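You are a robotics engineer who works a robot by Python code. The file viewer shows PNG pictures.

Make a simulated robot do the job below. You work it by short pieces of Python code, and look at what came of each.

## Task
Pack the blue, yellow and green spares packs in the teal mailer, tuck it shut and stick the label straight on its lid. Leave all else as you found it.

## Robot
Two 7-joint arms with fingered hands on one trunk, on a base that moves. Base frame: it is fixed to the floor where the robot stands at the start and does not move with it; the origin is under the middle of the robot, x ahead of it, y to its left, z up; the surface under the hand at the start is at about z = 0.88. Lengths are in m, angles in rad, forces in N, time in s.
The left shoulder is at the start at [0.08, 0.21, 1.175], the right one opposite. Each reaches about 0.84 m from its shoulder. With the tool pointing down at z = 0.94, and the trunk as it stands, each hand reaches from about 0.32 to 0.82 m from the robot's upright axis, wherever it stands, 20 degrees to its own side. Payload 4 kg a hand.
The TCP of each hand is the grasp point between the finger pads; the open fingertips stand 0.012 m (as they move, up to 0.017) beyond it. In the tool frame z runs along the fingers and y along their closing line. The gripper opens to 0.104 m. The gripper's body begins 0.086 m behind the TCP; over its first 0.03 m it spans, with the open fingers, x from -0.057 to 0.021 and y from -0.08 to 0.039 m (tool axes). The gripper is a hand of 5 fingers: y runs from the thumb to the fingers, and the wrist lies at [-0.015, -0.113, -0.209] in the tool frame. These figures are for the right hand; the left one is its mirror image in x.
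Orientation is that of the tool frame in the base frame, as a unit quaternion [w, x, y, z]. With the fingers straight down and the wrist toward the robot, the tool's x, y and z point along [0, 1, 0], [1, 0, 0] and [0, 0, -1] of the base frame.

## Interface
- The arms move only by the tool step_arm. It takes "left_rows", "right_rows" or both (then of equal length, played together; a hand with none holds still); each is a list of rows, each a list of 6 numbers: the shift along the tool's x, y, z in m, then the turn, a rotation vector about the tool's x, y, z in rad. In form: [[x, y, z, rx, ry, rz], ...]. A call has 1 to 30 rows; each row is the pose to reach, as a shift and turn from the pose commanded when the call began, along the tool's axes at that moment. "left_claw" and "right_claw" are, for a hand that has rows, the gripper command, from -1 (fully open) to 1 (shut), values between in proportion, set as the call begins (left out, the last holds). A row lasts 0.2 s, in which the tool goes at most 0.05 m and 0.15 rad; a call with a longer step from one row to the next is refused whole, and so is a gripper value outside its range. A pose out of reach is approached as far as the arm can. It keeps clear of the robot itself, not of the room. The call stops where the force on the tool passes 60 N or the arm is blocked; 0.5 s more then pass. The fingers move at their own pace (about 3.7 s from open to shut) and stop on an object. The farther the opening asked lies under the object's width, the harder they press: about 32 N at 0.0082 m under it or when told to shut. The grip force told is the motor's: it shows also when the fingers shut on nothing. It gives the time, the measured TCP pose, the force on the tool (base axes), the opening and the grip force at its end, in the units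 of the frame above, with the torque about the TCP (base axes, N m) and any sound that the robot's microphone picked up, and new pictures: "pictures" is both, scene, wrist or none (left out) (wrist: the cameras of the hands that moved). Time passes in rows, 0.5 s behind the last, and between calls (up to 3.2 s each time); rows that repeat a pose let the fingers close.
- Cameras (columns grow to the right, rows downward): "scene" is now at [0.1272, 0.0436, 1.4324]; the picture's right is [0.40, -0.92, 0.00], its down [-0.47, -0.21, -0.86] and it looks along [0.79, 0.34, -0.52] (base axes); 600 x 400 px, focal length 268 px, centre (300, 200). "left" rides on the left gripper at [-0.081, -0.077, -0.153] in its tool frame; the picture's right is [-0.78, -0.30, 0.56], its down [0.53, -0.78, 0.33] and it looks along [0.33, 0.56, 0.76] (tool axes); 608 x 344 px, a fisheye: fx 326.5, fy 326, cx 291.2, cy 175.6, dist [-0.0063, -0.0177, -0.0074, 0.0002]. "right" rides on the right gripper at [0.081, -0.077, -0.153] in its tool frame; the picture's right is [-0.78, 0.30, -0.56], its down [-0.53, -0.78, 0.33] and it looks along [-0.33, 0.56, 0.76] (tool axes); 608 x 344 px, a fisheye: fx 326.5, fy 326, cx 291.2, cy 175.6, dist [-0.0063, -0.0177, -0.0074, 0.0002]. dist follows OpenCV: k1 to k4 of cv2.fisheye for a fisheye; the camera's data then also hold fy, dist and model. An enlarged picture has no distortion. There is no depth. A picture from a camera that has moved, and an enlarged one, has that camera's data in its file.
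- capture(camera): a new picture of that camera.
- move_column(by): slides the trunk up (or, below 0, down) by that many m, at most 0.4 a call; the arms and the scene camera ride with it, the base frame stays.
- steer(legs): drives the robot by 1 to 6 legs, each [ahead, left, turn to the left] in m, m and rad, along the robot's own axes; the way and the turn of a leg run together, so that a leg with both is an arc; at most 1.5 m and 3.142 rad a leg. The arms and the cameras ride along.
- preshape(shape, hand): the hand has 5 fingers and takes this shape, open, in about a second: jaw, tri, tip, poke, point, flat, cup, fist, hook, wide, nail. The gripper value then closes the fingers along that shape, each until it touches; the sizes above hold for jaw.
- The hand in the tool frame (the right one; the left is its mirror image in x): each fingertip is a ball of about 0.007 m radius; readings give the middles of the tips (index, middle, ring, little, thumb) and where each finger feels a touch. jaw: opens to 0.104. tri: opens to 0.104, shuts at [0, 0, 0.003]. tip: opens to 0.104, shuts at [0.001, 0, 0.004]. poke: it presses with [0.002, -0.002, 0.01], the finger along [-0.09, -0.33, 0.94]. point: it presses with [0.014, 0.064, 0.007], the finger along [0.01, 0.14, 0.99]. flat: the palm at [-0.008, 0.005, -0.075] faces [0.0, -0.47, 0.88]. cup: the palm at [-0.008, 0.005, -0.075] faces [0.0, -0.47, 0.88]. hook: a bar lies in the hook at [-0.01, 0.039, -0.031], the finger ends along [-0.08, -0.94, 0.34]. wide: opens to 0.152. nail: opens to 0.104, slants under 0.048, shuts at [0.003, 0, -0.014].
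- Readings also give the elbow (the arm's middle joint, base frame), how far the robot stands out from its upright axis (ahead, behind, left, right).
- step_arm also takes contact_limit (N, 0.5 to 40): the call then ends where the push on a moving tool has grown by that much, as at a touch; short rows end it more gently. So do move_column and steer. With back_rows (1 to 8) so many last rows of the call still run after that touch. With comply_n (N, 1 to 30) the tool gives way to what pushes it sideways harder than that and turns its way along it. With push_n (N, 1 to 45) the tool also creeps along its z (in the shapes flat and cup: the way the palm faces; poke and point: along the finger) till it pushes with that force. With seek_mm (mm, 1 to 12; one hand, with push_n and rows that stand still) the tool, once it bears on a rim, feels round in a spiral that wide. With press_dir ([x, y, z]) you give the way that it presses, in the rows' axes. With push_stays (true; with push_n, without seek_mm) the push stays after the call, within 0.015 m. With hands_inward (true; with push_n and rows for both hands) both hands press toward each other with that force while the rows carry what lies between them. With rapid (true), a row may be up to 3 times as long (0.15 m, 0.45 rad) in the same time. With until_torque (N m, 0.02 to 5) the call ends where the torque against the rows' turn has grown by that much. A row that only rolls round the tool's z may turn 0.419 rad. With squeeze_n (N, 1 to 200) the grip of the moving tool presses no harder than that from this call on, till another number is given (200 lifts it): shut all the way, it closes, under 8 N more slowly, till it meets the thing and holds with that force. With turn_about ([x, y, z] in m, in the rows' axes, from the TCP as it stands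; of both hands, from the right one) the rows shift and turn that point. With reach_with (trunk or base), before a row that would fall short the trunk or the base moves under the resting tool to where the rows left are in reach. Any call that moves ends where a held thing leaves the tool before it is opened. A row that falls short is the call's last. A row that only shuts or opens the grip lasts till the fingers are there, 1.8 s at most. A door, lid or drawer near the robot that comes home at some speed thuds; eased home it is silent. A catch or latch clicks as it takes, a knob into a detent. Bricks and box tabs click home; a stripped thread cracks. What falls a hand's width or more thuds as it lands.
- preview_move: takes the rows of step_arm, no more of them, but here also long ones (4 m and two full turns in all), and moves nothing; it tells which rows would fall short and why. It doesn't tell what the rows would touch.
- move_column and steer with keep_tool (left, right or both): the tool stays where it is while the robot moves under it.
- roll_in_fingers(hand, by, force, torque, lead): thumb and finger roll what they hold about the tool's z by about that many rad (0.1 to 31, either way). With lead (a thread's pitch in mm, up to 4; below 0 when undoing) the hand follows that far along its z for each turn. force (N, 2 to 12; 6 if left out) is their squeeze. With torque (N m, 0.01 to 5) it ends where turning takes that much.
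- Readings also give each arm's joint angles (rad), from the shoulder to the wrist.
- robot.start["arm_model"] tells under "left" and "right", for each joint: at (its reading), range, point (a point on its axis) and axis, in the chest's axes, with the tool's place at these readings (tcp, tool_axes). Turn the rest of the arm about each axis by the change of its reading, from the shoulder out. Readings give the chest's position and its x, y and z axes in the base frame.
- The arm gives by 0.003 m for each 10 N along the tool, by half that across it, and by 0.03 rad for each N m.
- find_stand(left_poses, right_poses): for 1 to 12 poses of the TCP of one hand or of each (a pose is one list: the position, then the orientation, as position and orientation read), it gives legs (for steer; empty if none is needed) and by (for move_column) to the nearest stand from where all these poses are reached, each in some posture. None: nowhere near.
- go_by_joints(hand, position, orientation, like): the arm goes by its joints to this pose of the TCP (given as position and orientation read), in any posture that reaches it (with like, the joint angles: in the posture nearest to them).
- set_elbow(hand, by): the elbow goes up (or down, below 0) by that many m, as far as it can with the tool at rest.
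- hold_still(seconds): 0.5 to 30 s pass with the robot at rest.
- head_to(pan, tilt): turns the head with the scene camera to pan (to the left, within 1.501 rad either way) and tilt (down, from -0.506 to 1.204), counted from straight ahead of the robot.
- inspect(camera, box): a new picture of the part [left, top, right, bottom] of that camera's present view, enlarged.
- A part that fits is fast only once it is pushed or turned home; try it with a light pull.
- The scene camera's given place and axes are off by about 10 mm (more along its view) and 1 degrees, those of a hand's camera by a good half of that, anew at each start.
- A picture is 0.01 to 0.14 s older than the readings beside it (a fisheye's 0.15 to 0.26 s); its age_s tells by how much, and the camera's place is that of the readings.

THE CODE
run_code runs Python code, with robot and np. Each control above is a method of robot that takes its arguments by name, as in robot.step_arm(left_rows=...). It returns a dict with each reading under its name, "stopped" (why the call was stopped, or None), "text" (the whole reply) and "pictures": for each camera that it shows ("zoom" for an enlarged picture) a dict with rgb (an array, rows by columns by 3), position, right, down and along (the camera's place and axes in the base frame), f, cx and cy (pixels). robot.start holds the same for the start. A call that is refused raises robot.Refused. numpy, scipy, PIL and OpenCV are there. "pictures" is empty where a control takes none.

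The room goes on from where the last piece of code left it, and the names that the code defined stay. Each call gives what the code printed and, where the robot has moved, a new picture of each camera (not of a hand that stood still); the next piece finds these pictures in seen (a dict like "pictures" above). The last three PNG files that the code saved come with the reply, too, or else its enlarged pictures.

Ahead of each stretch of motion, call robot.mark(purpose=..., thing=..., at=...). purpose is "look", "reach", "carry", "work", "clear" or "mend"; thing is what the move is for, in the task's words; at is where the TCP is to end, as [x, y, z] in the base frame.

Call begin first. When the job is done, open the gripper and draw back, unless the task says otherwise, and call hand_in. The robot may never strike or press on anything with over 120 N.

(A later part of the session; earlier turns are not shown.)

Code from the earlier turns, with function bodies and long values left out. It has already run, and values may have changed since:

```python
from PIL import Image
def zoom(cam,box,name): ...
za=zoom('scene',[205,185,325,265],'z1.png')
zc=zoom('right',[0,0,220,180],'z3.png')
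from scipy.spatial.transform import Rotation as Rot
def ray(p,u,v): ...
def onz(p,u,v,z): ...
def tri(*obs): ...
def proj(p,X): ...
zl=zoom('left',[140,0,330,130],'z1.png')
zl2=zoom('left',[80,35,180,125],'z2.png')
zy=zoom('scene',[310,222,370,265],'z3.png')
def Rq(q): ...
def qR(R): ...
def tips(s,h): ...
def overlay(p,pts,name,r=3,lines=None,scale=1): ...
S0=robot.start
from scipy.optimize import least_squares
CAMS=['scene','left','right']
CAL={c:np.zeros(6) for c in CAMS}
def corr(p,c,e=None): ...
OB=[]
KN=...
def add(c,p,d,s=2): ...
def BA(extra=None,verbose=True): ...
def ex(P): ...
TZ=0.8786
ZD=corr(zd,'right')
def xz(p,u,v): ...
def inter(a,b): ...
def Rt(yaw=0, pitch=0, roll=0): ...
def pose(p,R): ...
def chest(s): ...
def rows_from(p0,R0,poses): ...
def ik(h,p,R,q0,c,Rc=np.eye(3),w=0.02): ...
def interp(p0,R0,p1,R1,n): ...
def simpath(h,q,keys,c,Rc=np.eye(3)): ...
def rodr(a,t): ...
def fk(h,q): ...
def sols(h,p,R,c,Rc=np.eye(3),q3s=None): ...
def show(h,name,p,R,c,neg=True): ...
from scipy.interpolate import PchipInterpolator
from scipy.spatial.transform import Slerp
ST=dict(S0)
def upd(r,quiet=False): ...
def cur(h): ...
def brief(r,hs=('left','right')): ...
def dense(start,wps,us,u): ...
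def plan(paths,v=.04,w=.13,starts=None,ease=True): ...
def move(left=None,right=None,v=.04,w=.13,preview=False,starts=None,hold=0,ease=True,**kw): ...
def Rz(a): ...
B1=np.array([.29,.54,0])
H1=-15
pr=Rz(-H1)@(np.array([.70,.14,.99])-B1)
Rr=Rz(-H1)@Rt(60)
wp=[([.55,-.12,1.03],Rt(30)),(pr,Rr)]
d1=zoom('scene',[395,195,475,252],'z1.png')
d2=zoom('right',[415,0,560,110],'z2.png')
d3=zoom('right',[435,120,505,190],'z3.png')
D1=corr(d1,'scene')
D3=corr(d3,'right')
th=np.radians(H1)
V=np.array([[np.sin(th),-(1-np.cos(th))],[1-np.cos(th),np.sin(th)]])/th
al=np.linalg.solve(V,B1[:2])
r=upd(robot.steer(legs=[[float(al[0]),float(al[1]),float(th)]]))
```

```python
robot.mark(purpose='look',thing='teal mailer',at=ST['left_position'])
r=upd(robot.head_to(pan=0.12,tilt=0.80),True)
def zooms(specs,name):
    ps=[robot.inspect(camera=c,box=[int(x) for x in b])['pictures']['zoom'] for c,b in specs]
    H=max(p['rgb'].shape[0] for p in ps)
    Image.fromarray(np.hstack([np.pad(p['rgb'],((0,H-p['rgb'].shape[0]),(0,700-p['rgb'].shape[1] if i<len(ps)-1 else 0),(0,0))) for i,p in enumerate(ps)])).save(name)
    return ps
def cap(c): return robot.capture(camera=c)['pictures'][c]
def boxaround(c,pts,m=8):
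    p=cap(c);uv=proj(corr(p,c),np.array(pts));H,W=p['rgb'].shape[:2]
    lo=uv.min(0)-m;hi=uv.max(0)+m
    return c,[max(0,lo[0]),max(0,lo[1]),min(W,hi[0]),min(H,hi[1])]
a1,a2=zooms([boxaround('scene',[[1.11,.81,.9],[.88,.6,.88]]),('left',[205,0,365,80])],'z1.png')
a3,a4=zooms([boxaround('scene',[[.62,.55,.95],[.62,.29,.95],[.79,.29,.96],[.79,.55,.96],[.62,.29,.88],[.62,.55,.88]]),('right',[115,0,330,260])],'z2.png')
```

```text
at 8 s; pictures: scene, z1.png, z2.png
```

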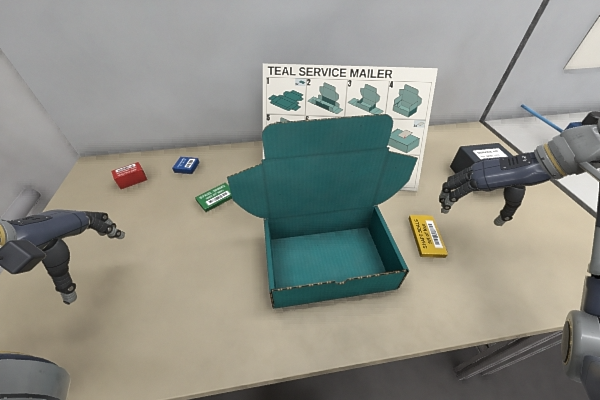

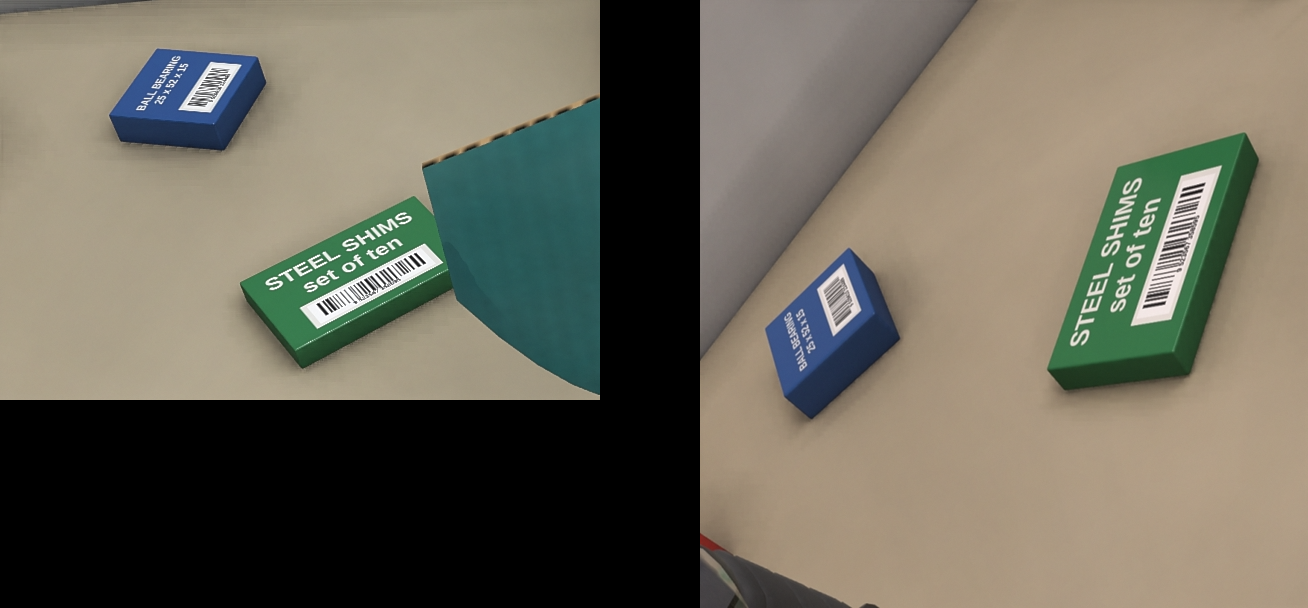

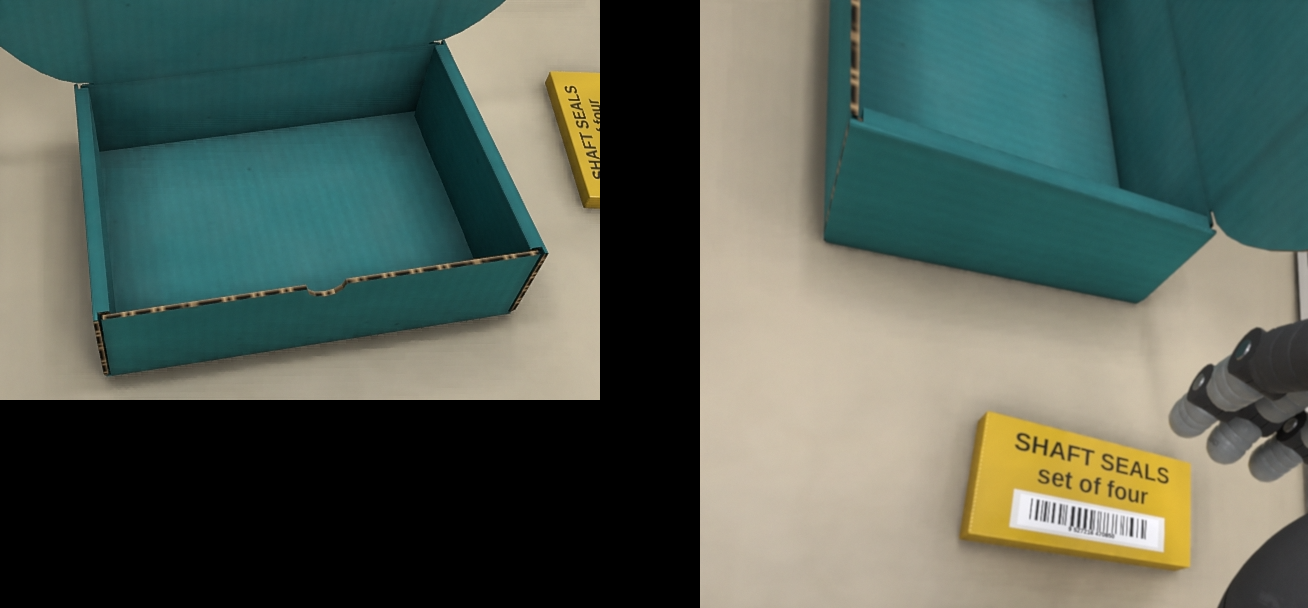

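```python
add('scene',a1,dict(b0=(110,114),b1=(157,48),b2=(259,57),b3=(218,124),b0b=(119,141),b3b=(225,151),g0=(241,284),g1=(414,196),g3=(298,351),g3b=(303,369)))
add('left',a2,dict(b0=(85,397),b1=(65,329),b2=(149,248),b3=(876-700,281),b0b=(111,419),b3b=(200,339),g0=(348,370),g1=(418,167),g2=(545,132),g3=(474,351),g3b=(490,375),g0b=(365,390)))
add('scene',a3,dict(FLb=(104,376),FLt=(94,320),FRb=(513,313),FRt=(548,252),BLt=(75,85),BRt=(445,41),inBR=(415,111),nL=(306,288),nR=(345,282),y1=(549,72),y0=(589,198)))
add('right',a4,dict(FRb=(124,241),FRt=(151,121),BRb=(439,303),BRt=(516,232),y0=(279,419),y1=(491,463),y2=(490,569),y3=(264,540)))
add('left',zl2,dict(g3b=(427,360),b0b=(322,304),b3b=(369,263),b0=(295,288),g0=(374,331)),3)
def ex2(P):
    r=ex(P)+[(P['FRb'][2]-P[k][2])/.001 for k in('b0b','b3b','g3b','g0b')]
    r+=[(P['b0'][2]-P[k][2])/.001 for k in('b1','b2','b3')]+[(P['g0'][2]-P[k][2])/.001 for k in('g1','g2','g3')]+[(P['inBR'][2]-P['inBL'][2])/.001]
    return r
P=BA(ex2)
for n in 'bgy':
    C=np.array([P[n+str(i)] for i in range(4)]);e1=(C[1]-C[0]+C[2]-C[3])/2;e2=(C[3]-C[0]+C[2]-C[1])/2
    print(n,C.mean(0),np.linalg.norm(e1),np.degrees(np.arctan2(e1[1],e1[0])),np.linalg.norm(e2),np.degrees(np.arctan2(e2[1],e2[0])))
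c,Rc=chest(ST)
for tp,tR in [([1.04,.775,.97],Rt(-14,6)),([.95,.79,1.0],Rt(-14,3))]:
  for q,m,pts in sols('left',tp,tR,c,Rc,q3s=[-1.2,-.6,0]):
    if q[5]>0: continue
    print(q.round(2),m,pts[3]);q0=np.array(ST['left_joint angles'])
    print(np.array([np.r_[Rc@fk('left',q0+(q-q0)*t)[0]+c,Rc@fk('left',q0+(q-q0)*t)[2][3]+c] for t in np.linspace(0,1,6)]).round(2))
```

```text
scene [ 0.0023  0.0145  0.007  -0.0078 -0.0056 -0.0003]
left [ 0.0014  0.0048 -0.0055 -0.0075 -0.0004 -0.0048]
right [ 0.0057 -0.004   0.0036 -0.0028 -0.0036 -0.0067]
BLt [0.7759 0.5417 0.9574]
BRb [0.7779 0.2935 0.8839]
BRt [0.7778 0.2933 0.9574]
FLb [0.6162 0.5406 0.8834]
FLt [0.6162 0.5406 0.9573]
FRb [0.6194 0.2919 0.8837]
FRt [0.6197 0.2912 0.9575]
b0 [1.0512 0.7953 0.9012]
b0b [1.0521 0.7961 0.8836]
b1 [1.1048 0.7808 0.901 ]
b2 [1.0898 0.7274 0.9008]
b3 [1.0369 0.7385 0.903 ]
b3b [1.0369 0.7425 0.8836]
g0 [0.9272 0.7179 0.895 ]
g0b [0.9265 0.7181 0.8837]
g1 [0.9754 0.6427 0.8952]
g2 [0.9304 0.6134 0.895 ]
g3 [0.8821 0.6886 0.8948]
g3b [0.8813 0.689  0.8833]
inBL [0.7668 0.5296 0.8897]
inBR [0.7729 0.3029 0.8897]
nL [0.6181 0.4271 0.9573]
nR [0.6189 0.4046 0.9568]
y0 [0.6811 0.2131 0.8952]
y1 [0.7893 0.1952 0.8953]
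y2 [0.7799 0.1412 0.8951]
y3 [0.6721 0.1608 0.8953]
rms 0.8802732038419222 max 10.061310555746473
b [1.0707 0.7605 0.9015] 0.05475755416604388 -13.499662621316807 0.057011178210276015 -104.9070999314024
g [0.9288 0.6656 0.895 ] 0.0893488066209347 -57.307699167924554 0.05377455003118739 -146.94277995784785
y [0.7306 0.1776 0.8952] 0.10959439836425046 -9.839651970194213 0.053918699716775695 -99.841714854872
[ 0.97  1.34 -1.2   1.06  1.16 -1.02  0.04] 0.8255378017379935 [0.6361 0.9198 1.1005]
[[0.68 0.82 1.   0.36 0.97 1.03]
 [0.66 0.73 0.86 0.31 0.85 0.93]
 [0.73 0.56 0.87 0.37 0.74 0.88]
 [0.84 0.46 0.97 0.51 0.71 0.89]
 [0.95 0.5  1.   0.63 0.79 0.97]
 [1.04 0.77 0.97 0.64 0.92 1.1 ]]
[ 0.77  1.1  -0.6   1.06  0.71 -1.26 -0.16] 0.7456520714884205 [0.6489 0.8529 1.0256]
[[0.68 0.82 1.   0.36 0.97 1.03]
 [0.66 0.78 0.86 0.31 0.87 0.94]
 [0.71 0.65 0.8  0.35 0.75 0.89]
 [0.83 0.55 0.85 0.47 0.7  0.88]
 [0.95 0.58 0.92 0.59 0.74 0.93]
 [1.04 0.77 0.97 0.65 0.85 1.03]]
[ 0.48  1.02  0.    1.06  0.31 -1.39 -0.4 ] 0.6157501287735987 [0.666  0.7698 1.0025]
[[0.68 0.82 1.   0.36 0.97 1.03]
 [0.67 0.82 0.86 0.32 0.87 0.94]
 [0.7  0.73 0.77 0.35 0.76 0.89]
 [0.8  0.63 0.78 0.45 0.69 0.88]
 [0.94 0.63 0.86 0.58 0.69 0.92]
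 [1.04 0.77 0.97 0.67 0.77 1.  ]]
[ 1.21  1.34 -1.2   1.44  1.17 -1.21  0.17] 0.6579345509677303 [0.5817 0.9646 1.1014]
[[0.68 0.82 1.   0.36 0.97 1.03]
 [0.65 0.72 0.88 0.3  0.85 0.93]
 [0.73 0.58 0.92 0.37 0.73 0.88]
 [0.82 0.52 1.04 0.51 0.72 0.89]
 [0.9  0.56 1.07 0.61 0.83 0.97]
 [0.95 0.79 1.   0.58 0.96 1.1 ]]
[ 0.93  1.01 -0.6   1.44  0.73 -1.55 -0.08] 0.4557199391723543 [0.6128 0.8782 1.003 ]
[[0.68 0.82 1.   0.36 0.97 1.03]
 [0.64 0.77 0.87 0.3  0.86 0.94]
 [0.68 0.66 0.84 0.34 0.75 0.89]
 [0.79 0.59 0.9  0.46 0.71 0.88]
 [0.89 0.62 0.96 0.57 0.76 0.92]
 [0.95 0.79 1.   0.61 0.88 1.  ]]
[ 0.55  0.91  0.    1.44  0.33 -1.72 -0.36] 0.2888999346867036 [0.6424 0.7805 0.9768]
[[0.68 0.82 1.   0.36 0.97 1.03]
 [0.65 0.81 0.87 0.31 0.88 0.95]
 [0.67 0.73 0.8  0.34 0.77 0.89]
 [0.76 0.65 0.82 0.44 0.7  0.88]
 [0.87 0.67 0.89 0.56 0.7  0.91]
 [0.95 0.79 1.   0.64 0.78 0.98]]
at 8 s; pictures: none, as the robot has not moved
```

```python
r=move(left=[([.95,.79,.99],Rt(-14,3)),([1.06,.763,.95],Rt(-14,3)),([1.071,.76,.895],Rt(-14,3))],preview=True)
OB[:]=[o for o in OB if not(o[1] is a2 and o[2]=='b3')]
import copy
stand0=[za,zc,zl,zy,zl2]
def shifted(p,d):
    R=Rot.from_rotvec([0,0,d[2]]).as_matrix();q=dict(p);o=np.array([.3,.5,0])
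    q['position']=R@(p['position']-o)+o+[d[0],d[1],0]
    for k in('right','down','along'):q[k]=R@p[k]
    return q
def BA(extra=None,verbose=True,so=.004):
    names=sorted({o[2] for o in OB});X0=[]
    for n in names:
        ob=[(corr(p,c),*uv) for c,p,k,uv,s in OB if k==n]
        X0.append(tri(*ob)[0] if len(ob)>1 else onz(*ob[0],0.88))
    x0=np.concatenate([CAL[c] for c in CAMS]+X0+[np.zeros(3)])
    def f(x):
        E={c:x[6*i:6*i+6] for i,c in enumerate(CAMS)};P={n:x[18+3*i:21+3*i] for i,n in enumerate(names)}
        r=[];cache={}
        def cp(c,p):
            if id(p) not in cache: cache[id(p)]=corr(shifted(p,x[-3:]) if any(p is s for s in stand0) else p,c,E[c])
            return cache[id(p)]
        for c,p,k,uv,s in OB: r+=list((proj(cp(c,p),P[k])[0]-uv)/s)
        for c in CAMS:
            k=1 if c=='scene' else .6
            r+=list(E[c]/(k*np.array([.008,.008,.014,.014,.014,.014])))
        for c,p,X,uv,s in KN:
            q=cp(c,p);r+=list((proj(q,X)[0]-uv)/p['f']*((X-q['position'])@q['along'])/s)
        r+=list(x[-3:]/so)
        if extra: r+=list(extra(P))
        return np.array(r)
    sol=least_squares(f,x0,loss='soft_l1',f_scale=2);x=sol.x
    for i,c in enumerate(CAMS): CAL[c]=x[6*i:6*i+6].copy()
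    P={n:x[18+3*i:21+3*i] for i,n in enumerate(names)}
    for c in CAMS: print(c,CAL[c])
    if verbose:
        for n in names: print(n,P[n])
    print('odo',x[-3:],'rms',np.sqrt(np.mean(sol.fun**2)),[(o[0],o[2],sol.fun[2*i:2*i+2].round(1)) for i,o in enumerate(OB) if np.abs(sol.fun[2*i:2*i+2]).max()>1.5])
    return P
P=BA(ex2)
def packs():
  for n in 'bgy':
    C=np.array([P[n+str(i)] for i in range(4)]);e1=(C[1]-C[0]+C[2]-C[3])/2;e2=(C[3]-C[0]+C[2]-C[1])/2
    print(n,C.mean(0),np.linalg.norm(e1),np.degrees(np.arctan2(e1[1],e1[0])),np.linalg.norm(e2),np.degrees(np.arctan2(e2[1],e2[0])))
packs()
```

```text
13 rows: left hand would fall short: row 7, 8, 9, 10, 11, 12, 13 (row 7: joint 1, 2 at its end (1 is at the shoulder); short by 0.028 m and 0.0 rad; another posture of the arm reaches the last pose; with reach_with the robot looks for a place from which the rows are in reach)
left fingertips at the last pose, as now bent (base frame): [[1.124, 0.74, 0.896], [1.129, 0.757, 0.895], [1.134, 0.773, 0.899], [1.134, 0.788, 0.918], [1.012, 0.774, 0.891]]
scene [ 0.0005  0.0165  0.0068 -0.0043 -0.003  -0.0006]
left [ 0.0009  0.0055 -0.0044 -0.0043  0.0001 -0.0057]
right [ 0.0048 -0.0037  0.0033 -0.0014 -0.0006 -0.0032]
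BLt [0.776  0.5421 0.9574]
BRb [0.7781 0.2939 0.8839]
BRt [0.778  0.2936 0.9574]
FLb [0.6162 0.5411 0.8835]
FLt [0.6161 0.5412 0.957 ]
FRb [0.6192 0.2923 0.8837]
FRt [0.6195 0.2917 0.9574]
b0 [1.0543 0.7957 0.8998]
b0b [1.0529 0.7958 0.8837]
b1 [1.1078 0.7809 0.8998]
b2 [1.0928 0.7273 0.8997]
b3 [1.039  0.7409 0.8998]
b3b [1.0377 0.7423 0.8837]
g0 [0.9277 0.7179 0.8951]
g0b [0.9273 0.718  0.8837]
g1 [0.9761 0.6426 0.8954]
g2 [0.9313 0.6133 0.8951]
g3 [0.8826 0.6886 0.8949]
g3b [0.8819 0.689  0.8833]
inBL [0.7674 0.5303 0.8897]
inBR [0.7731 0.3029 0.8897]
nL [0.618  0.4277 0.9569]
nR [0.6187 0.4051 0.9565]
y0 [0.6809 0.2134 0.8952]
y1 [0.7893 0.1952 0.8955]
y2 [0.7796 0.1412 0.8951]
y3 [0.6717 0.1611 0.8953]
odo [-0.0016  0.     -0.0001] rms 0.48911872481369745 [('scene', 'y0', array([0.5, 1.6])), ('scene', 'y0', array([1.6, 0.8])), ('right', 'y0', array([ 1.5, -1.4]))]
b [1.0735 0.7612 0.8998] 0.05547509337535631 -14.82113347991577 0.05629403090242557 -105.6388945197258
g [0.9294 0.6656 0.8951] 0.08959990607997195 -57.18196483689092 0.053675521524777996 -146.90780053384987
y [0.7304 0.1777 0.8953] 0.10979881448400156 -9.965539605084821 0.05396175657565333 -100.05803104405075
at 8 s; pictures: scene
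```

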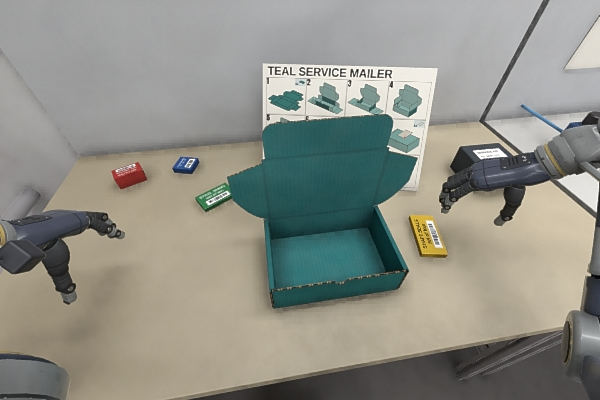

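```python
def handpts(h,p,R):
    s=-1 if h=='left' else 1
    L=np.array([[.006,.059,.003,.01],[-.043,.057,-.019,.012],[0,-.06,.002,.01],[0,-.05,-.05,.02],[.005,.04,-.06,.02],[-.04,.04,-.06,.02],[-.015,-.01,-.1,.04],[-.015,-.071,-.153,.045],[-.015,-.113,-.209,.05],[.087,-.085,-.165,.025]])
    L[:,0]*=s
    return p+L[:,:3]@R.T,L[:,3]
def boxd(X,lo,hi): return np.linalg.norm(np.maximum(0,np.maximum(np.array(lo)-X,X-np.array(hi))),axis=1)
def clearance(h,q,c,Rc):
    p,R,pts,_=fk(h,q);p=Rc@p+c;R=Rc@R;pts=pts@Rc.T+c
    X,r=handpts(h,p,R)
    X=np.vstack([X,np.linspace(pts[3],pts[5],8)]);r=np.r_[r,[.055]+[.045]*7]
    return (boxd(X,[.505,-.27,.84],[1.18,1.1,.883])-r).min(),min((boxd(X,[.77,.24,.95],[.785,.6,1.09])-r).min(),(boxd(X,[.77,.3,.95],[.785,.535,1.18])-r).min()),p
q0=np.array(ST['left_joint angles']);res=[]
for dz in (.08,.11,.14):
  cc=c+[0,0,dz]
  for tp in ([.9,.82,.96],[.97,.8,.97]):
    for pit in (5,20,35):
      for q,m,pts in sols('left',tp,Rt(-14,pit),cc,Rc,q3s=[-1.4,-1.1,-.8,-.5,0,.5,1.]):
        if q[5]>0: continue
        o=[clearance('left',q0+(q-q0)*t,cc,Rc) for t in np.linspace(0,1,15)]
        Pp=np.array([x[2] for x in o])
        res.append((min(min(x[0] for x in o),min(x[1] for x in o)),min(x[0] for x in o),min(x[1] for x in o),dz,tp,pit,q.round(2),Pp[:,2].min().round(3),Pp[:,1].min().round(3)))
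res.sort(key=lambda x:-x[0])
for x in res[:25]: print(np.round(x[1:3],3),*x[3:])
```

```text
[0.031 0.057] 0.14 [0.9, 0.82, 0.96] 35 [ 1.72  0.26 -1.1   1.53  1.19 -0.71 -1.04] 0.944 0.667
[0.031 0.037] 0.14 [0.9, 0.82, 0.96] 20 [ 1.56  0.45 -1.1   1.57  0.85 -0.86 -0.53] 0.946 0.644
[0.028 0.043] 0.14 [0.97, 0.8, 0.97] 35 [ 1.24  0.41 -0.8   1.36  1.12 -0.58 -0.88] 0.934 0.656
[0.031 0.028] 0.11 [0.9, 0.82, 0.96] 35 [ 1.86  0.46 -1.4   1.61  1.2  -0.58 -0.79] 0.946 0.642
[0.026 0.079] 0.14 [0.9, 0.82, 0.96] 35 [ 1.5   0.19 -0.8   1.53  1.14 -0.78 -1.09] 0.931 0.688
[0.018 0.061] 0.14 [0.9, 0.82, 0.96] 20 [ 1.37  0.34 -0.8   1.57  0.79 -0.95 -0.64] 0.929 0.67
[0.017 0.057] 0.11 [0.9, 0.82, 0.96] 35 [ 1.72  0.29 -1.1   1.61  1.12 -0.74 -0.9 ] 0.925 0.666
[0.015 0.027] 0.08 [0.9, 0.82, 0.96] 35 [ 1.84  0.53 -1.4   1.68  1.13 -0.6  -0.63] 0.927 0.642
[0.015 0.032] 0.11 [0.9, 0.82, 0.96] 20 [ 1.55  0.51 -1.1   1.63  0.84 -0.91 -0.43] 0.931 0.641
[0.013 0.157] 0.14 [0.9, 0.82, 0.96] 35 [-0.02  0.23  1.    1.53  0.96 -1.03 -1.27] 0.934 0.813
[0.013 0.098] 0.14 [0.9, 0.82, 0.96] 35 [ 1.26  0.16 -0.5   1.53  1.11 -0.83 -1.12] 0.923 0.711
[0.013 0.079] 0.14 [0.97, 0.8, 0.97] 35 [ 1.04  0.35 -0.5   1.36  1.06 -0.66 -0.95] 0.92 0.684
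[0.019 0.013] 0.11 [0.97, 0.8, 0.97] 35 [ 1.41  0.54 -1.1   1.43  1.08 -0.52 -0.62] 0.931 0.628
[0.011 0.022] 0.14 [0.97, 0.8, 0.97] 20 [ 1.14  0.56 -0.8   1.36  0.78 -0.82 -0.45] 0.928 0.63
[0.011 0.084] 0.14 [0.9, 0.82, 0.96] 20 [ 1.15  0.29 -0.5   1.57  0.74 -1.01 -0.71] 0.917 0.697
[0.011 0.024] 0.14 [0.9, 0.82, 0.96] 5 [ 1.22  0.54 -0.8   1.5   0.65 -1.18 -0.37] 0.931 0.635
[0.01  0.145] 0.14 [0.9, 0.82, 0.96] 20 [-0.01  0.41  1.    1.57  0.5  -1.24 -1.06] 0.917 0.807
[0.009 0.079] 0.11 [0.9, 0.82, 0.96] 35 [ 1.5   0.22 -0.8   1.61  1.08 -0.82 -0.96] 0.913 0.687
[0.041 0.009] 0.14 [0.97, 0.8, 0.97] 35 [ 1.4   0.51 -1.1   1.36  1.18 -0.47 -0.78] 0.952 0.626
[0.005 0.049] 0.11 [0.97, 0.8, 0.97] 35 [ 1.25  0.43 -0.8   1.43  1.03 -0.63 -0.75] 0.913 0.657
[0.005 0.129] 0.14 [0.9, 0.82, 0.96] 20 [ 0.75  0.26  0.    1.57  0.68 -1.09 -0.81] 0.906 0.739
[0.004 0.157] 0.14 [0.9, 0.82, 0.96] 35 [ 0.38  0.16  0.5   1.53  1.02 -0.95 -1.2 ] 0.922 0.787
[0.004 0.141] 0.14 [0.9, 0.82, 0.96] 20 [ 0.35  0.29  0.5   1.57  0.61 -1.15 -0.91] 0.908 0.779
[0.003 0.157] 0.11 [0.9, 0.82, 0.96] 35 [-0.01  0.26  1.    1.61  0.89 -1.1  -1.18] 0.922 0.809
[0.003 0.137] 0.14 [0.9, 0.82, 0.96] 35 [ 0.82  0.14  0.    1.53  1.07 -0.89 -1.16] 0.917 0.75
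at 8 s; pictures: none, as the robot has not moved
```

```python
robot.mark(purpose='reach',thing='blue spares pack',at=[1.073,.761,.894])
r=upd(robot.move_column(by=0.14,keep_tool='right'),True);brief(r)
c,Rc=chest(ST);print(c);q0=np.array(ST['left_joint angles']);res=[]
for tp in ([.9,.82,.97],[.9,.85,.97],[.93,.83,.97],[.9,.83,.985],[.9,.83,1.0]):
    for pit in (15,25,35):
      for q,m,pts in sols('left',tp,Rt(-15,pit),c,Rc,q3s=[-1.2,-1.,-.8,-.6]):
        if q[5]>0: continue
        o=[clearance('left',q0+(q-q0)*t,c,Rc) for t in np.linspace(0,1,15)]
        Pp=np.array([x[2] for x in o])
        if Pp[:,2].min()>tp[2]-.04: res.append((min(min(x[0] for x in o),min(x[1] for x in o)),min(x[0] for x in o),min(x[1] for x in o),tp,pit,q,Pp[:,2].min().round(3),Pp[:,1].min().round(3)))
res.sort(key=lambda x:-x[0])
for x in res[:12]: print(np.round(x[1:3],3),*x[3:])
r=move(left=[([.95,.79,.99],Rt(-14,30)),([1.06,.763,.95],Rt(-14,3)),([1.073,.76,.895],Rt(-14,3))],preview=True)
```

```text
t 11.2 stopped None
  left [0.6874, 0.8216, 1.1369] [0.0, 0.795, 0.607, -0.001] F [0.0, 0.1, -0.3] w 0.1037 g 0.0 q [-1.119, -1.1, 1.993, 2.285, 1.372, -1.539, 0.099] elb [0.361, 0.9765, 1.172]
  right [0.6999, 0.1374, 0.9898] [0.0, 0.263, 0.965, 0.0] F [0.2, -0.2, 0.5] w 0.0788 g 0.0 q [0.778, 0.74, -0.583, 1.286, 1.066, -1.791, -1.3] elb [0.4038, 0.1468, 1.0816]
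[0.2977 0.5414 1.3159]
[0.059 0.047] [0.9, 0.83, 1.0] 35 [ 1.7806  0.3806 -1.2     1.6148  1.1853 -0.7213 -0.8634] 0.969 0.661
[0.054 0.047] [0.9, 0.83, 0.985] 35 [ 1.7855  0.355  -1.2     1.5783  1.2171 -0.7088 -0.9357] 0.964 0.661
[0.044 0.067] [0.9, 0.83, 0.985] 35 [ 1.6632  0.2798 -1.      1.5783  1.1654 -0.7872 -0.9797] 0.952 0.677
[0.041 0.047] [0.9, 0.82, 0.97] 35 [ 1.7846  0.3043 -1.2     1.5587  1.2103 -0.6947 -0.989 ] 0.955 0.66
[0.041 0.049] [0.9, 0.85, 0.97] 35 [ 1.7942  0.3919 -1.2     1.4977  1.3328 -0.6969 -1.0415] 0.965 0.662
[0.041 0.068] [0.9, 0.85, 0.97] 35 [ 1.6806  0.3145 -1.      1.4978  1.2651 -0.7807 -1.0761] 0.951 0.679
[0.041 0.048] [0.93, 0.83, 0.97] 35 [ 1.5424  0.3758 -1.      1.4446  1.2384 -0.6664 -0.9885] 0.95 0.664
[0.04  0.057] [0.9, 0.83, 0.985] 25 [ 1.5674  0.3991 -1.      1.6053  0.9372 -0.8852 -0.6606] 0.952 0.664
[0.038 0.039] [0.9, 0.83, 0.985] 15 [ 1.4621  0.5363 -1.      1.5889  0.818  -1.0243 -0.4297] 0.955 0.643
[0.038 0.058] [0.9, 0.85, 0.97] 25 [ 1.5925  0.4189 -1.      1.5317  1.0213 -0.8656 -0.7564] 0.95 0.667
[0.037 0.065] [0.9, 0.82, 0.97] 35 [ 1.6565  0.2369 -1.      1.5587  1.1644 -0.7649 -1.0302] 0.944 0.675
[0.037 0.083] [0.9, 0.85, 0.97] 35 [ 1.5429  0.2649 -0.8     1.4977  1.2166 -0.8406 -1.1043] 0.942 0.695
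15 rows: left hand would fall short: row 11, 12, 13, 14, 15 (row 11: joint 1 at its end (1 is at the shoulder); short by 0.027 m and 0.122 rad; another posture of the arm reaches the last pose; with reach_with the robot looks for a place from which the rows are in reach)
left fingertips at the last pose, as now bent (base frame): [[1.126, 0.74, 0.895], [1.132, 0.756, 0.894], [1.136, 0.772, 0.898], [1.136, 0.788, 0.917], [1.014, 0.774, 0.89]]
at 11 s; pictures: scene, left
```

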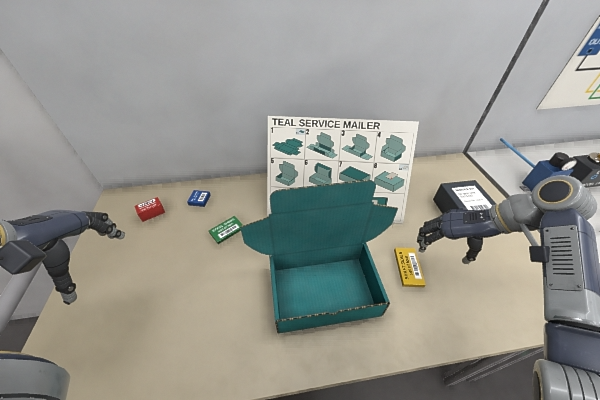

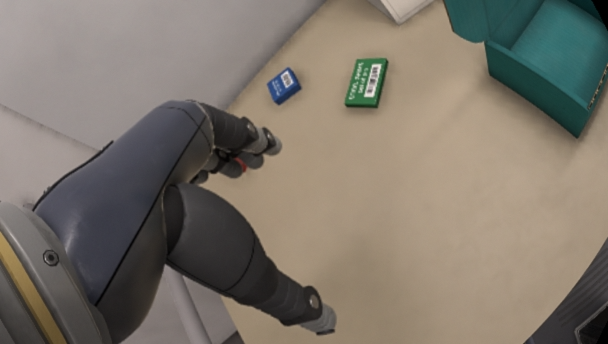

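```python
r=upd(robot.go_by_joints(hand='left',position=[.9,.83,.985],orientation=[float(x) for x in qR(Rt(-15,25))],like=[1.5674,.3991,-1.,1.6053,.9372,-.8852,-.6606]),True);brief(r,['left'])
wp=[([1.0,.785,.965],Rt(-15,12)),([1.066,.763,.93],Rt(-15,2))]
r=move(left=wp+[([1.073,.761,.893],Rt(-15,2))],preview=True)
if 'short' not in r['text']:
    r=move(left=wp,left_claw=-0.6)
```

```text
t 17.2 stopped None
  left [0.8998, 0.8299, 0.9841] [0.172, 0.774, 0.595, 0.128] F [-0.5, -0.7, 0.9] w 0.1039 g 0.1 q [1.552, 0.387, -0.963, 1.613, 0.937, -0.909, -0.674] elb [0.4414, 0.8243, 1.0322]
8 rows: every row is in reach
left fingertips at the last pose, as now bent (base frame): [[1.128, 0.741, 0.894], [1.134, 0.757, 0.893], [1.139, 0.773, 0.897], [1.139, 0.788, 0.916], [1.017, 0.777, 0.89]]
7 rows
t 19.8 stopped None
  left [1.067, 0.7643, 0.9298] [0.014, 0.795, 0.607, 0.016] F [0.0, -0.4, 0.1] w 0.0842 g 0.0 q [0.686, 1.028, -0.871, 0.63, 0.899, -0.806, -0.3] elb [0.6492, 0.8398, 1.1494]
  * left joints allow a turn about the tool's z of : [0.349, -1.396]
at 20 s; pictures: scene, left
```

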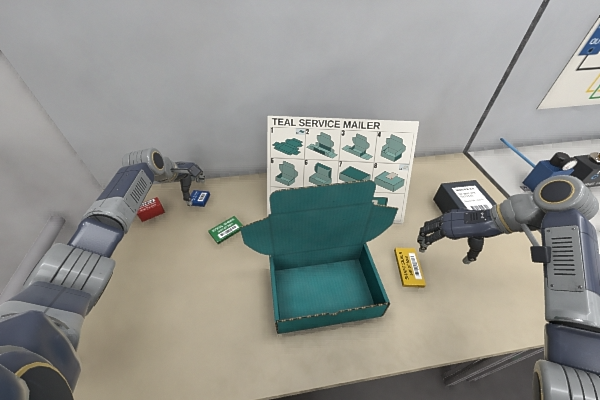

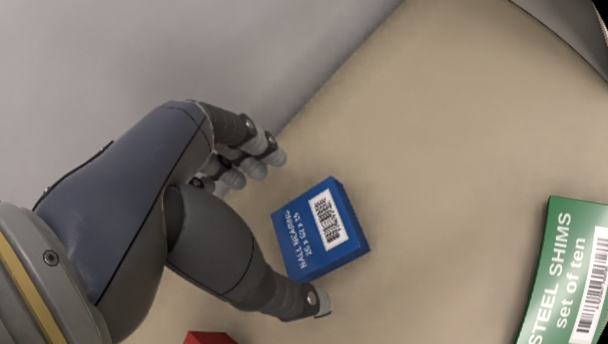

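```python
b1=zoom('left',[255,160,390,295],'z1.png')
overlay(corr(b1,'left'),[P[k] for k in('b0','b1','b2','b3','b0b','b3b')],'z1.png')
b2=zoom('scene',[175,175,295,255],'z2.png')
overlay(corr(b2,'scene'),[P[k] for k in('b0','b1','b2','b3','b0b','b3b','g0','g1','g3')]+list(tips(ST,'left')),'z2.png')
print(ST['left_fingertips'])
```

```text
[[-0.0054, 0.0494, 0.0043], [0.0116, 0.049, 0.0038], [0.0263, 0.0492, -0.0008], [0.0432, 0.0489, -0.0147], [0.0002, -0.0497, 0.0026]]
at 20 s; pictures: z1.png, z2.png
```

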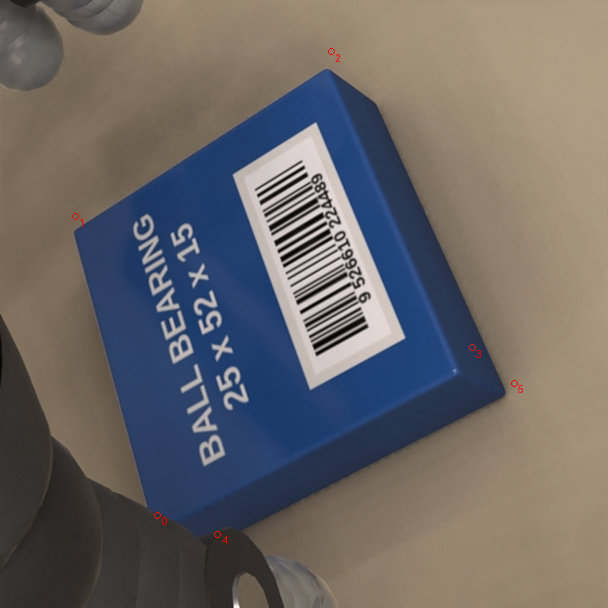

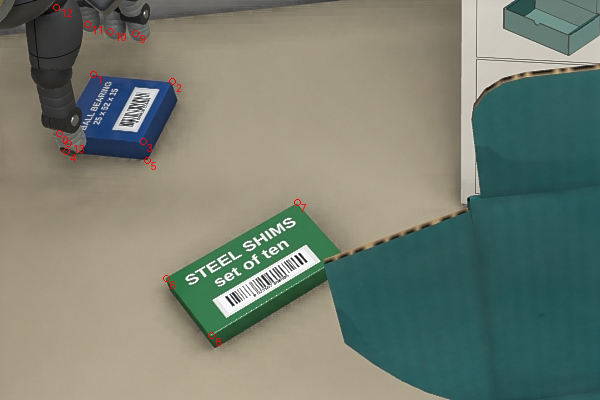

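```python
add('left',b1,dict(b1=(74,232),b2=(329,67),b3=(458,373),b3b=(506,395)),5)
KN.append(('scene',b2,tips(ST,'left')[4],(72,146),.0015))
P=BA(ex2,False);packs();print(P['FRb'],P['FLb'])
bc=np.mean([P['b%d'%i] for i in range(4)],0)
Rb=Rt(-15,1);g=bc-0.004*Rb[:,0];g[2]=P['FRb'][2]+0.0115
r=move(left=[(g,Rb)],v=.01,contact_limit=4)
def grip(h,claw,n=1,**kw):
    r=upd(robot.step_arm(**{h+'_rows':[[0.]*6]*n,h+'_claw':claw},**kw),True);brief(r,[h]);print(r[h+'_fingertips']);return r
r=grip('left',1,squeeze_n=12)
```

```text
scene [ 0.0018  0.0173  0.0061 -0.003  -0.0058 -0.0016]
left [ 0.0017  0.0045 -0.0045 -0.0068 -0.0026 -0.0076]
right [ 0.0051 -0.0035  0.0026  0.0003 -0.0018 -0.0035]
odo [-0.0012 -0.     -0.0013] rms 0.5210201007394768 [('scene', 'y0', array([0.5, 1.5])), ('scene', 'y0', array([1.8, 1.1])), ('right', 'y0', array([ 1.8, -1.4]))]
b [1.0711 0.7624 0.9015] 0.05465948912884334 -15.581653904856173 0.05527186590127833 -105.4044028095268
g [0.9285 0.6664 0.8962] 0.08932921236447265 -56.92272111415851 0.05359695364870474 -146.9014041976185
y [0.7303 0.1779 0.8955] 0.10996061610516157 -9.871973577459157 0.0541339451007105 -100.19372992522999
[0.6188 0.2924 0.8844] [0.6155 0.541  0.8842]
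5 rows
t 22.3 stopped None
  left [1.0705, 0.7571, 0.8982] [0.004, 0.792, 0.61, 0.002] F [0.2, 0.4, -0.1] w 0.0842 g 0.0 q [0.597, 1.045, -0.833, 0.447, 0.948, -0.738, -0.375] elb [0.6611, 0.8164, 1.1539]
  * left joints allow a turn about the tool's z of : [0.175, -1.222]
t 24.6 stopped None
  left [1.0706, 0.7572, 0.8982] [0.004, 0.792, 0.61, 0.002] F [-0.4, 0.3, -0.2] w 0.0483 g 12.4 q [0.597, 1.045, -0.833, 0.447, 0.948, -0.738, -0.375] elb [0.6611, 0.8164, 1.1539]
  * left_mean force : [0.05, -0.06, 0.04]
  * left_touch : [[-0.0064, 0.0255, 0.0049], [0.0116, 0.0255, 0.0044], [0.027, 0.0241, 0.0], None, [-0.0014, -0.03, 0.0031]]
  * right_mean force : [0.05, -0.2, -0.09]
  * left joints allow a turn about the tool's z of : [0.175, -1.222]
[[-0.0055, 0.0294, 0.0036], [0.0104, 0.0304, 0.0044], [0.0286, 0.0303, -0.0004], [0.0432, 0.0273, -0.012], [-0.0004, -0.035, 0.003]]
at 25 s; pictures: scene, left
```

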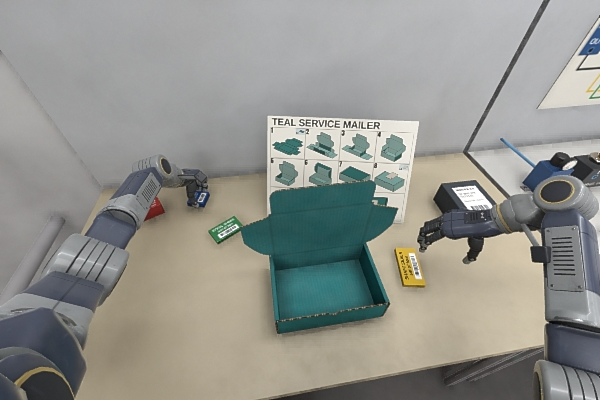

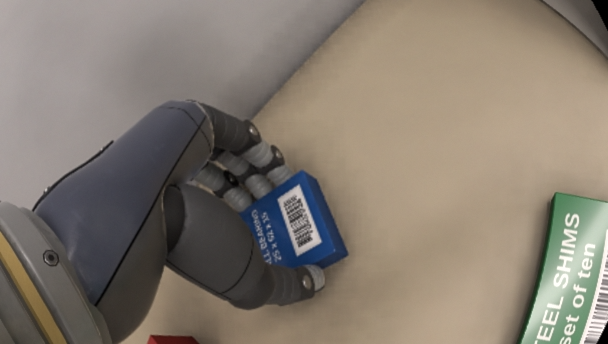

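```python
def chk(h,wp,obs=None):
    obs=obs or [([.772,.235,.955],[.78,.598,1.09]),([.772,.3,.955],[.78,.535,1.18])]
    st,out=plan({h:wp});q=np.array(ST[h+'_joint angles']);c,Rc=chest(ST);o=[]
    for p,R in out[h]:
        q,e,pts=ik(h,p,R,q,c,Rc);X,r=handpts(h,p,R)
        X=np.vstack([X,np.linspace(pts[3],pts[5],8)]);r=np.r_[r,[.055]+[.045]*7]
        d=np.min([boxd(X,*b)-r for b in obs],0);o.append((round(float(d.min()),3),int(d.argmin())))
    print(o);return min(x[0] for x in o)
wp=[([1.05,.76,.935],Rt(-14,1)),([.88,.755,.98],Rt(-8)),([.72,.69,1.0],Rt(-3)),([.685,.57,1.0],Rt(0)),([.695,.464,.985],Rt(1))]
m=chk('left',wp)
r=move(left=wp+[([.695,.464,.9],Rt(1))],preview=True)
if m>.01 and 'short' not in r['text']:
    robot.mark(purpose='carry',thing='blue spares pack',at=[.695,.464,.901])
    r=move(left=wp)
```

```text
[(0.178, 9), (0.156, 9), (0.13, 9), (0.105, 9), (0.086, 9), (0.075, 9), (0.074, 9), (0.081, 9), (0.097, 9), (0.087, 4), (0.063, 4), (0.038, 4), (0.015, 0), (0.018, 0), (0.018, 0), (0.015, 0), (0.011, 0), (0.008, 0)]
20 rows: every row is in reach
left fingertips at the last pose, as now bent (base frame): [[0.724, 0.459, 0.894], [0.725, 0.476, 0.894], [0.725, 0.493, 0.898], [0.72, 0.508, 0.91], [0.659, 0.462, 0.895]]
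at 25 s; pictures: scene
```

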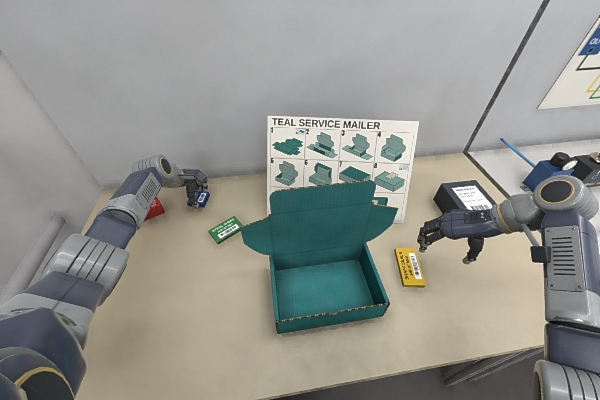

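```python
wp=[([1.05,.76,.935],Rt(-14,1)),([.88,.74,.98],Rt(-8)),([.72,.68,1.0],Rt(-3)),([.685,.57,1.0],Rt(0)),([.695,.464,.985],Rt(1))]
robot.mark(purpose='carry',thing='blue spares pack',at=[.695,.464,.901])
r=move(left=wp)
z=zoom('scene',[250,190,420,340],'z1.png')
```

```text
17 rows
t 29.5 stopped None
  left [0.6955, 0.464, 0.9826] [0.002, 0.701, 0.713, 0.002] F [-0.4, -0.2, -1.5] w 0.0475 g 11.8 q [1.286, -0.904, -1.497, 1.927, -1.08, -1.098, 0.271] elb [0.2862, 0.5274, 1.1312]
  * left_touch : [[-0.0061, 0.0251, 0.0043], [0.0111, 0.0243, 0.004], [0.0275, 0.0246, 0.0], None, [-0.0004, -0.0312, 0.0026]]
  * left joints allow a turn about the tool's z of : [1.396, -1.745]
at 30 s; pictures: scene, left, z1.png
```

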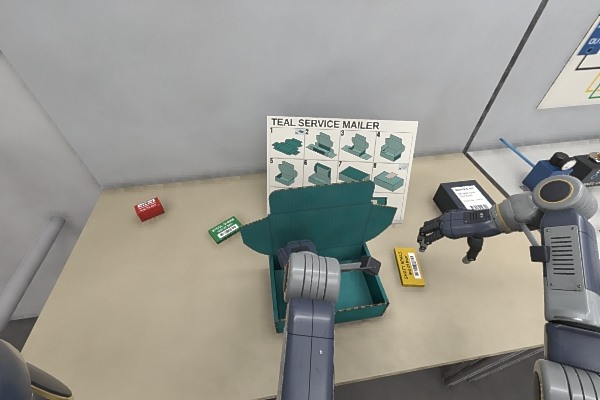

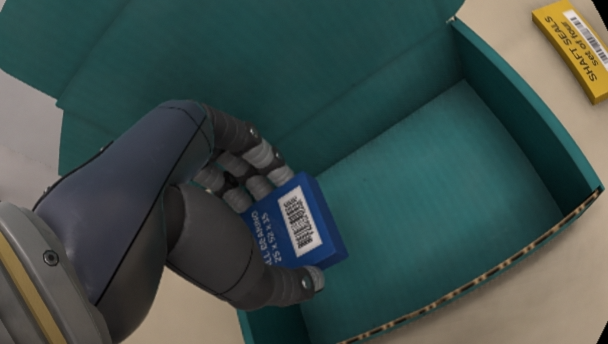

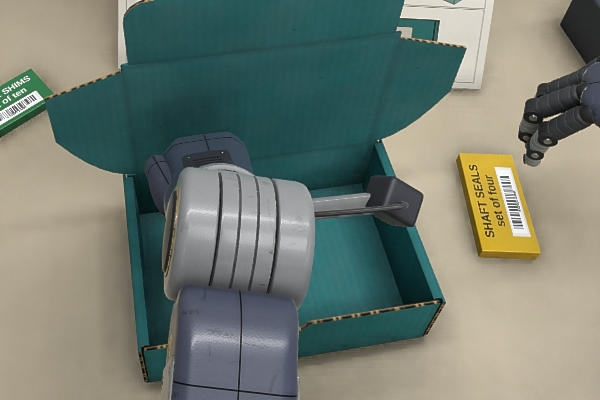

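```python
r=move(left=[([.698,.463,.897],Rt(1,0.5))],v=.01,contact_limit=3,ease=False)
```

```text
9 rows
t 33.7 stopped stopped in row 9 (left hand): the force on the tool changed by as much as was asked; the commanded pose now lies on the row's line, as far along as the tool got
  left [0.6965, 0.4627, 0.9002] [0.003, 0.701, 0.713, 0.003] F [-0.6, 0.7, -0.6] w 0.0482 g 11.9 q [1.225, -0.777, -1.328, 1.754, -0.998, -0.922, 0.419] elb [0.2881, 0.5569, 1.1061]
  * left_touch : [[-0.0053, 0.0254, 0.0037], [0.0109, 0.0251, 0.0035], [0.0274, 0.0246, 0.0004], None, [-0.0001, -0.0308, 0.003]]
  * left joints allow a turn about the tool's z of : [1.571, -1.571]
  * stopped in row 9 (left hand) : the force on the tool changed by as much as was asked; the commanded pose now lies on the row's line, as far along as the tool got
at 34 s; pictures: scene, left
```

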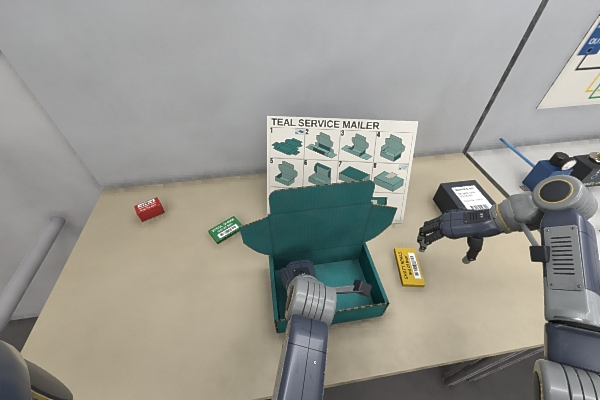

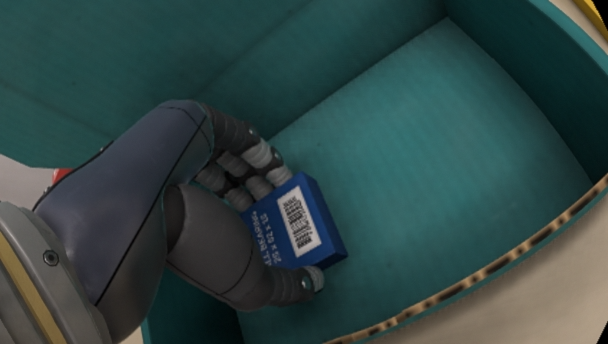

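```python
robot.mark(purpose='clear',thing='blue spares pack',at=[.69,.47,.99])
r=grip('left',-0.35)
Ry=Rt(80);yc=np.array([.7303,.1779,0])+0.004*Ry[:,0]
Rg=Rt(-57);gc=np.array([.9285,.6664,0])-0.003*Rg[:,0]
wl=[([.692,.466,.985],Rt(1)),([.68,.58,1.005],Rt(-5)),([.74,.71,.995],Rt(-22)),([.86,.72,.965],Rt(-45)),(gc+[0,0,.925],Rg)]
chk('left',wl)
r=move(left=wl+[(gc+[0,0,.893],Rg)],preview=True)
wr=[(yc+[-.006,-.01,.925],Rt(78)),(yc+[0,0,.895],Ry)]
chk('right',wr)
r=move(right=wr,preview=True)
```

```text
t 34.9 stopped None
  left [0.6965, 0.4627, 0.9004] [0.002, 0.701, 0.713, 0.002] F [-0.2, -0.1, 0.2] w 0.071 g 0.0 q [1.227, -0.778, -1.33, 1.756, -0.997, -0.923, 0.417] elb [0.2881, 0.5569, 1.1061]
  * left_mean force : [-0.06, -0.16, 0.01]
  * right_mean force : [0.08, -0.15, -0.24]
  * left joints allow a turn about the tool's z of : [1.571, -1.571]
[[-0.0048, 0.0422, 0.005], [0.011, 0.0418, 0.0044], [0.0275, 0.0426, -0.0002], [0.0421, 0.0432, -0.0127], [0.0008, -0.0432, 0.0036]]
[(0.013, 1), (0.009, 0), (0.014, 0), (0.018, 1), (0.02, 1), (0.023, 0), (0.022, 0), (0.045, 0), (0.068, 4), (0.074, 4), (0.085, 4), (0.105, 4), (0.104, 9), (0.089, 9), (0.075, 9), (0.07, 9)]
17 rows: every row is in reach
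left fingertips at the last pose, as now bent (base frame): [[0.944, 0.628, 0.89], [0.957, 0.636, 0.89], [0.971, 0.645, 0.894], [0.984, 0.653, 0.907], [0.902, 0.702, 0.89]]
[(0.051, 1), (0.032, 1), (0.012, 1), (0.008, 5), (0.004, 5)]
5 rows: every row is in reach
right fingertips at the last pose, as now bent (base frame): [[0.729, 0.227, 0.892], [0.745, 0.224, 0.892], [0.761, 0.222, 0.896], [0.777, 0.22, 0.911], [0.718, 0.132, 0.893]]
at 35 s; pictures: scene, left
```

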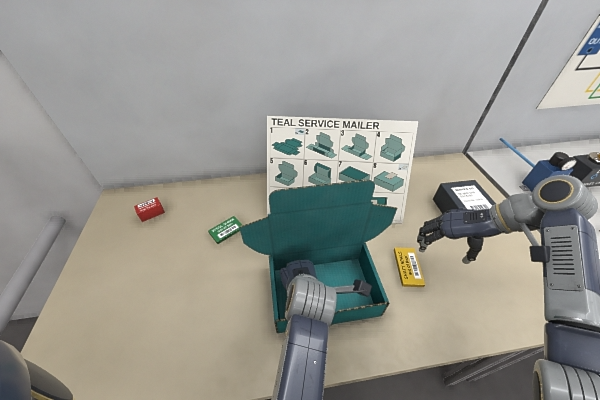

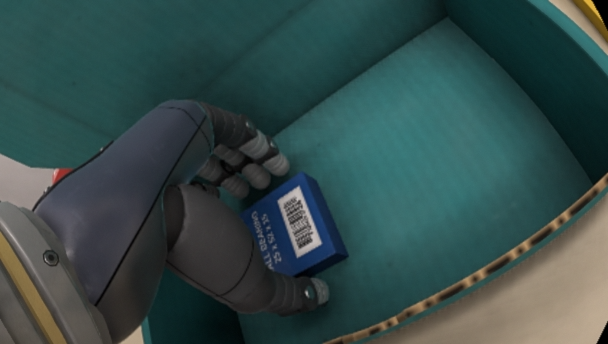

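```python
robot.mark(purpose='clear',thing='blue spares pack',at=[.68,.58,1.005])
r=move(left=wl[:2])
robot.mark(purpose='reach',thing='yellow and green spares packs',at=[float(x) for x in yc+[0,0,.896]])
pr,Rr=cur('right')
r=move(left=wl[2:],right=[([.71,.15,.96],Rt(68)),(yc+[-.004,-.008,.935],Rt(77)),(yc+[0,0,.917],Ry)],left_claw=-1)
g1=zoom('left',[225,130,420,344],'z1.png')
overlay(corr(g1,'left'),[P[k] for k in('g0','g1','g2','g3','g0b','g3b')]+list(tips(ST,'left')),'z1.png')
g2=zoom('right',[170,130,390,344],'z2.png')
overlay(corr(g2,'right'),[P[k] for k in('y0','y1','y2','y3')]+list(tips(ST,'right')),'z2.png')
```

```text
7 rows
t 36.9 stopped None
  left [0.6789, 0.5812, 1.0054] [0.001, 0.736, 0.677, 0.002] F [-1.1, -0.6, -0.5] w 0.0709 g 0.0 q [1.216, -0.754, -1.246, 2.313, -0.63, -1.269, -0.195] elb [0.2887, 0.5627, 1.1007]
  * left joints allow a turn about the tool's z of : [0.873, -2.094]
11 rows
t 40.4 stopped None
  left [0.926, 0.664, 0.9242] [0.001, 0.96, 0.282, -0.001] F [0.5, -0.1, 0.8] w 0.1032 g 0.1 q [0.892, 0.817, -1.028, 1.138, 1.133, -1.154, -0.819] elb [0.5881, 0.8598, 1.1016]
  right [0.7268, 0.1803, 0.9183] [-0.001, 0.088, 0.996, -0.002] F [0.5, 0.6, -0.3] w 0.0788 g 0.0 q [0.609, 0.775, -0.668, 0.991, 1.091, -1.719, -1.653] elb [0.4356, 0.1546, 1.0892]
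  * left joints allow a turn about the tool's z of : [1.047, -3.142]
  * right joints allow a turn about the tool's z of : [4.887, -1.571]
at 40 s; pictures: scene, right, left, z1.png, z2.png
```

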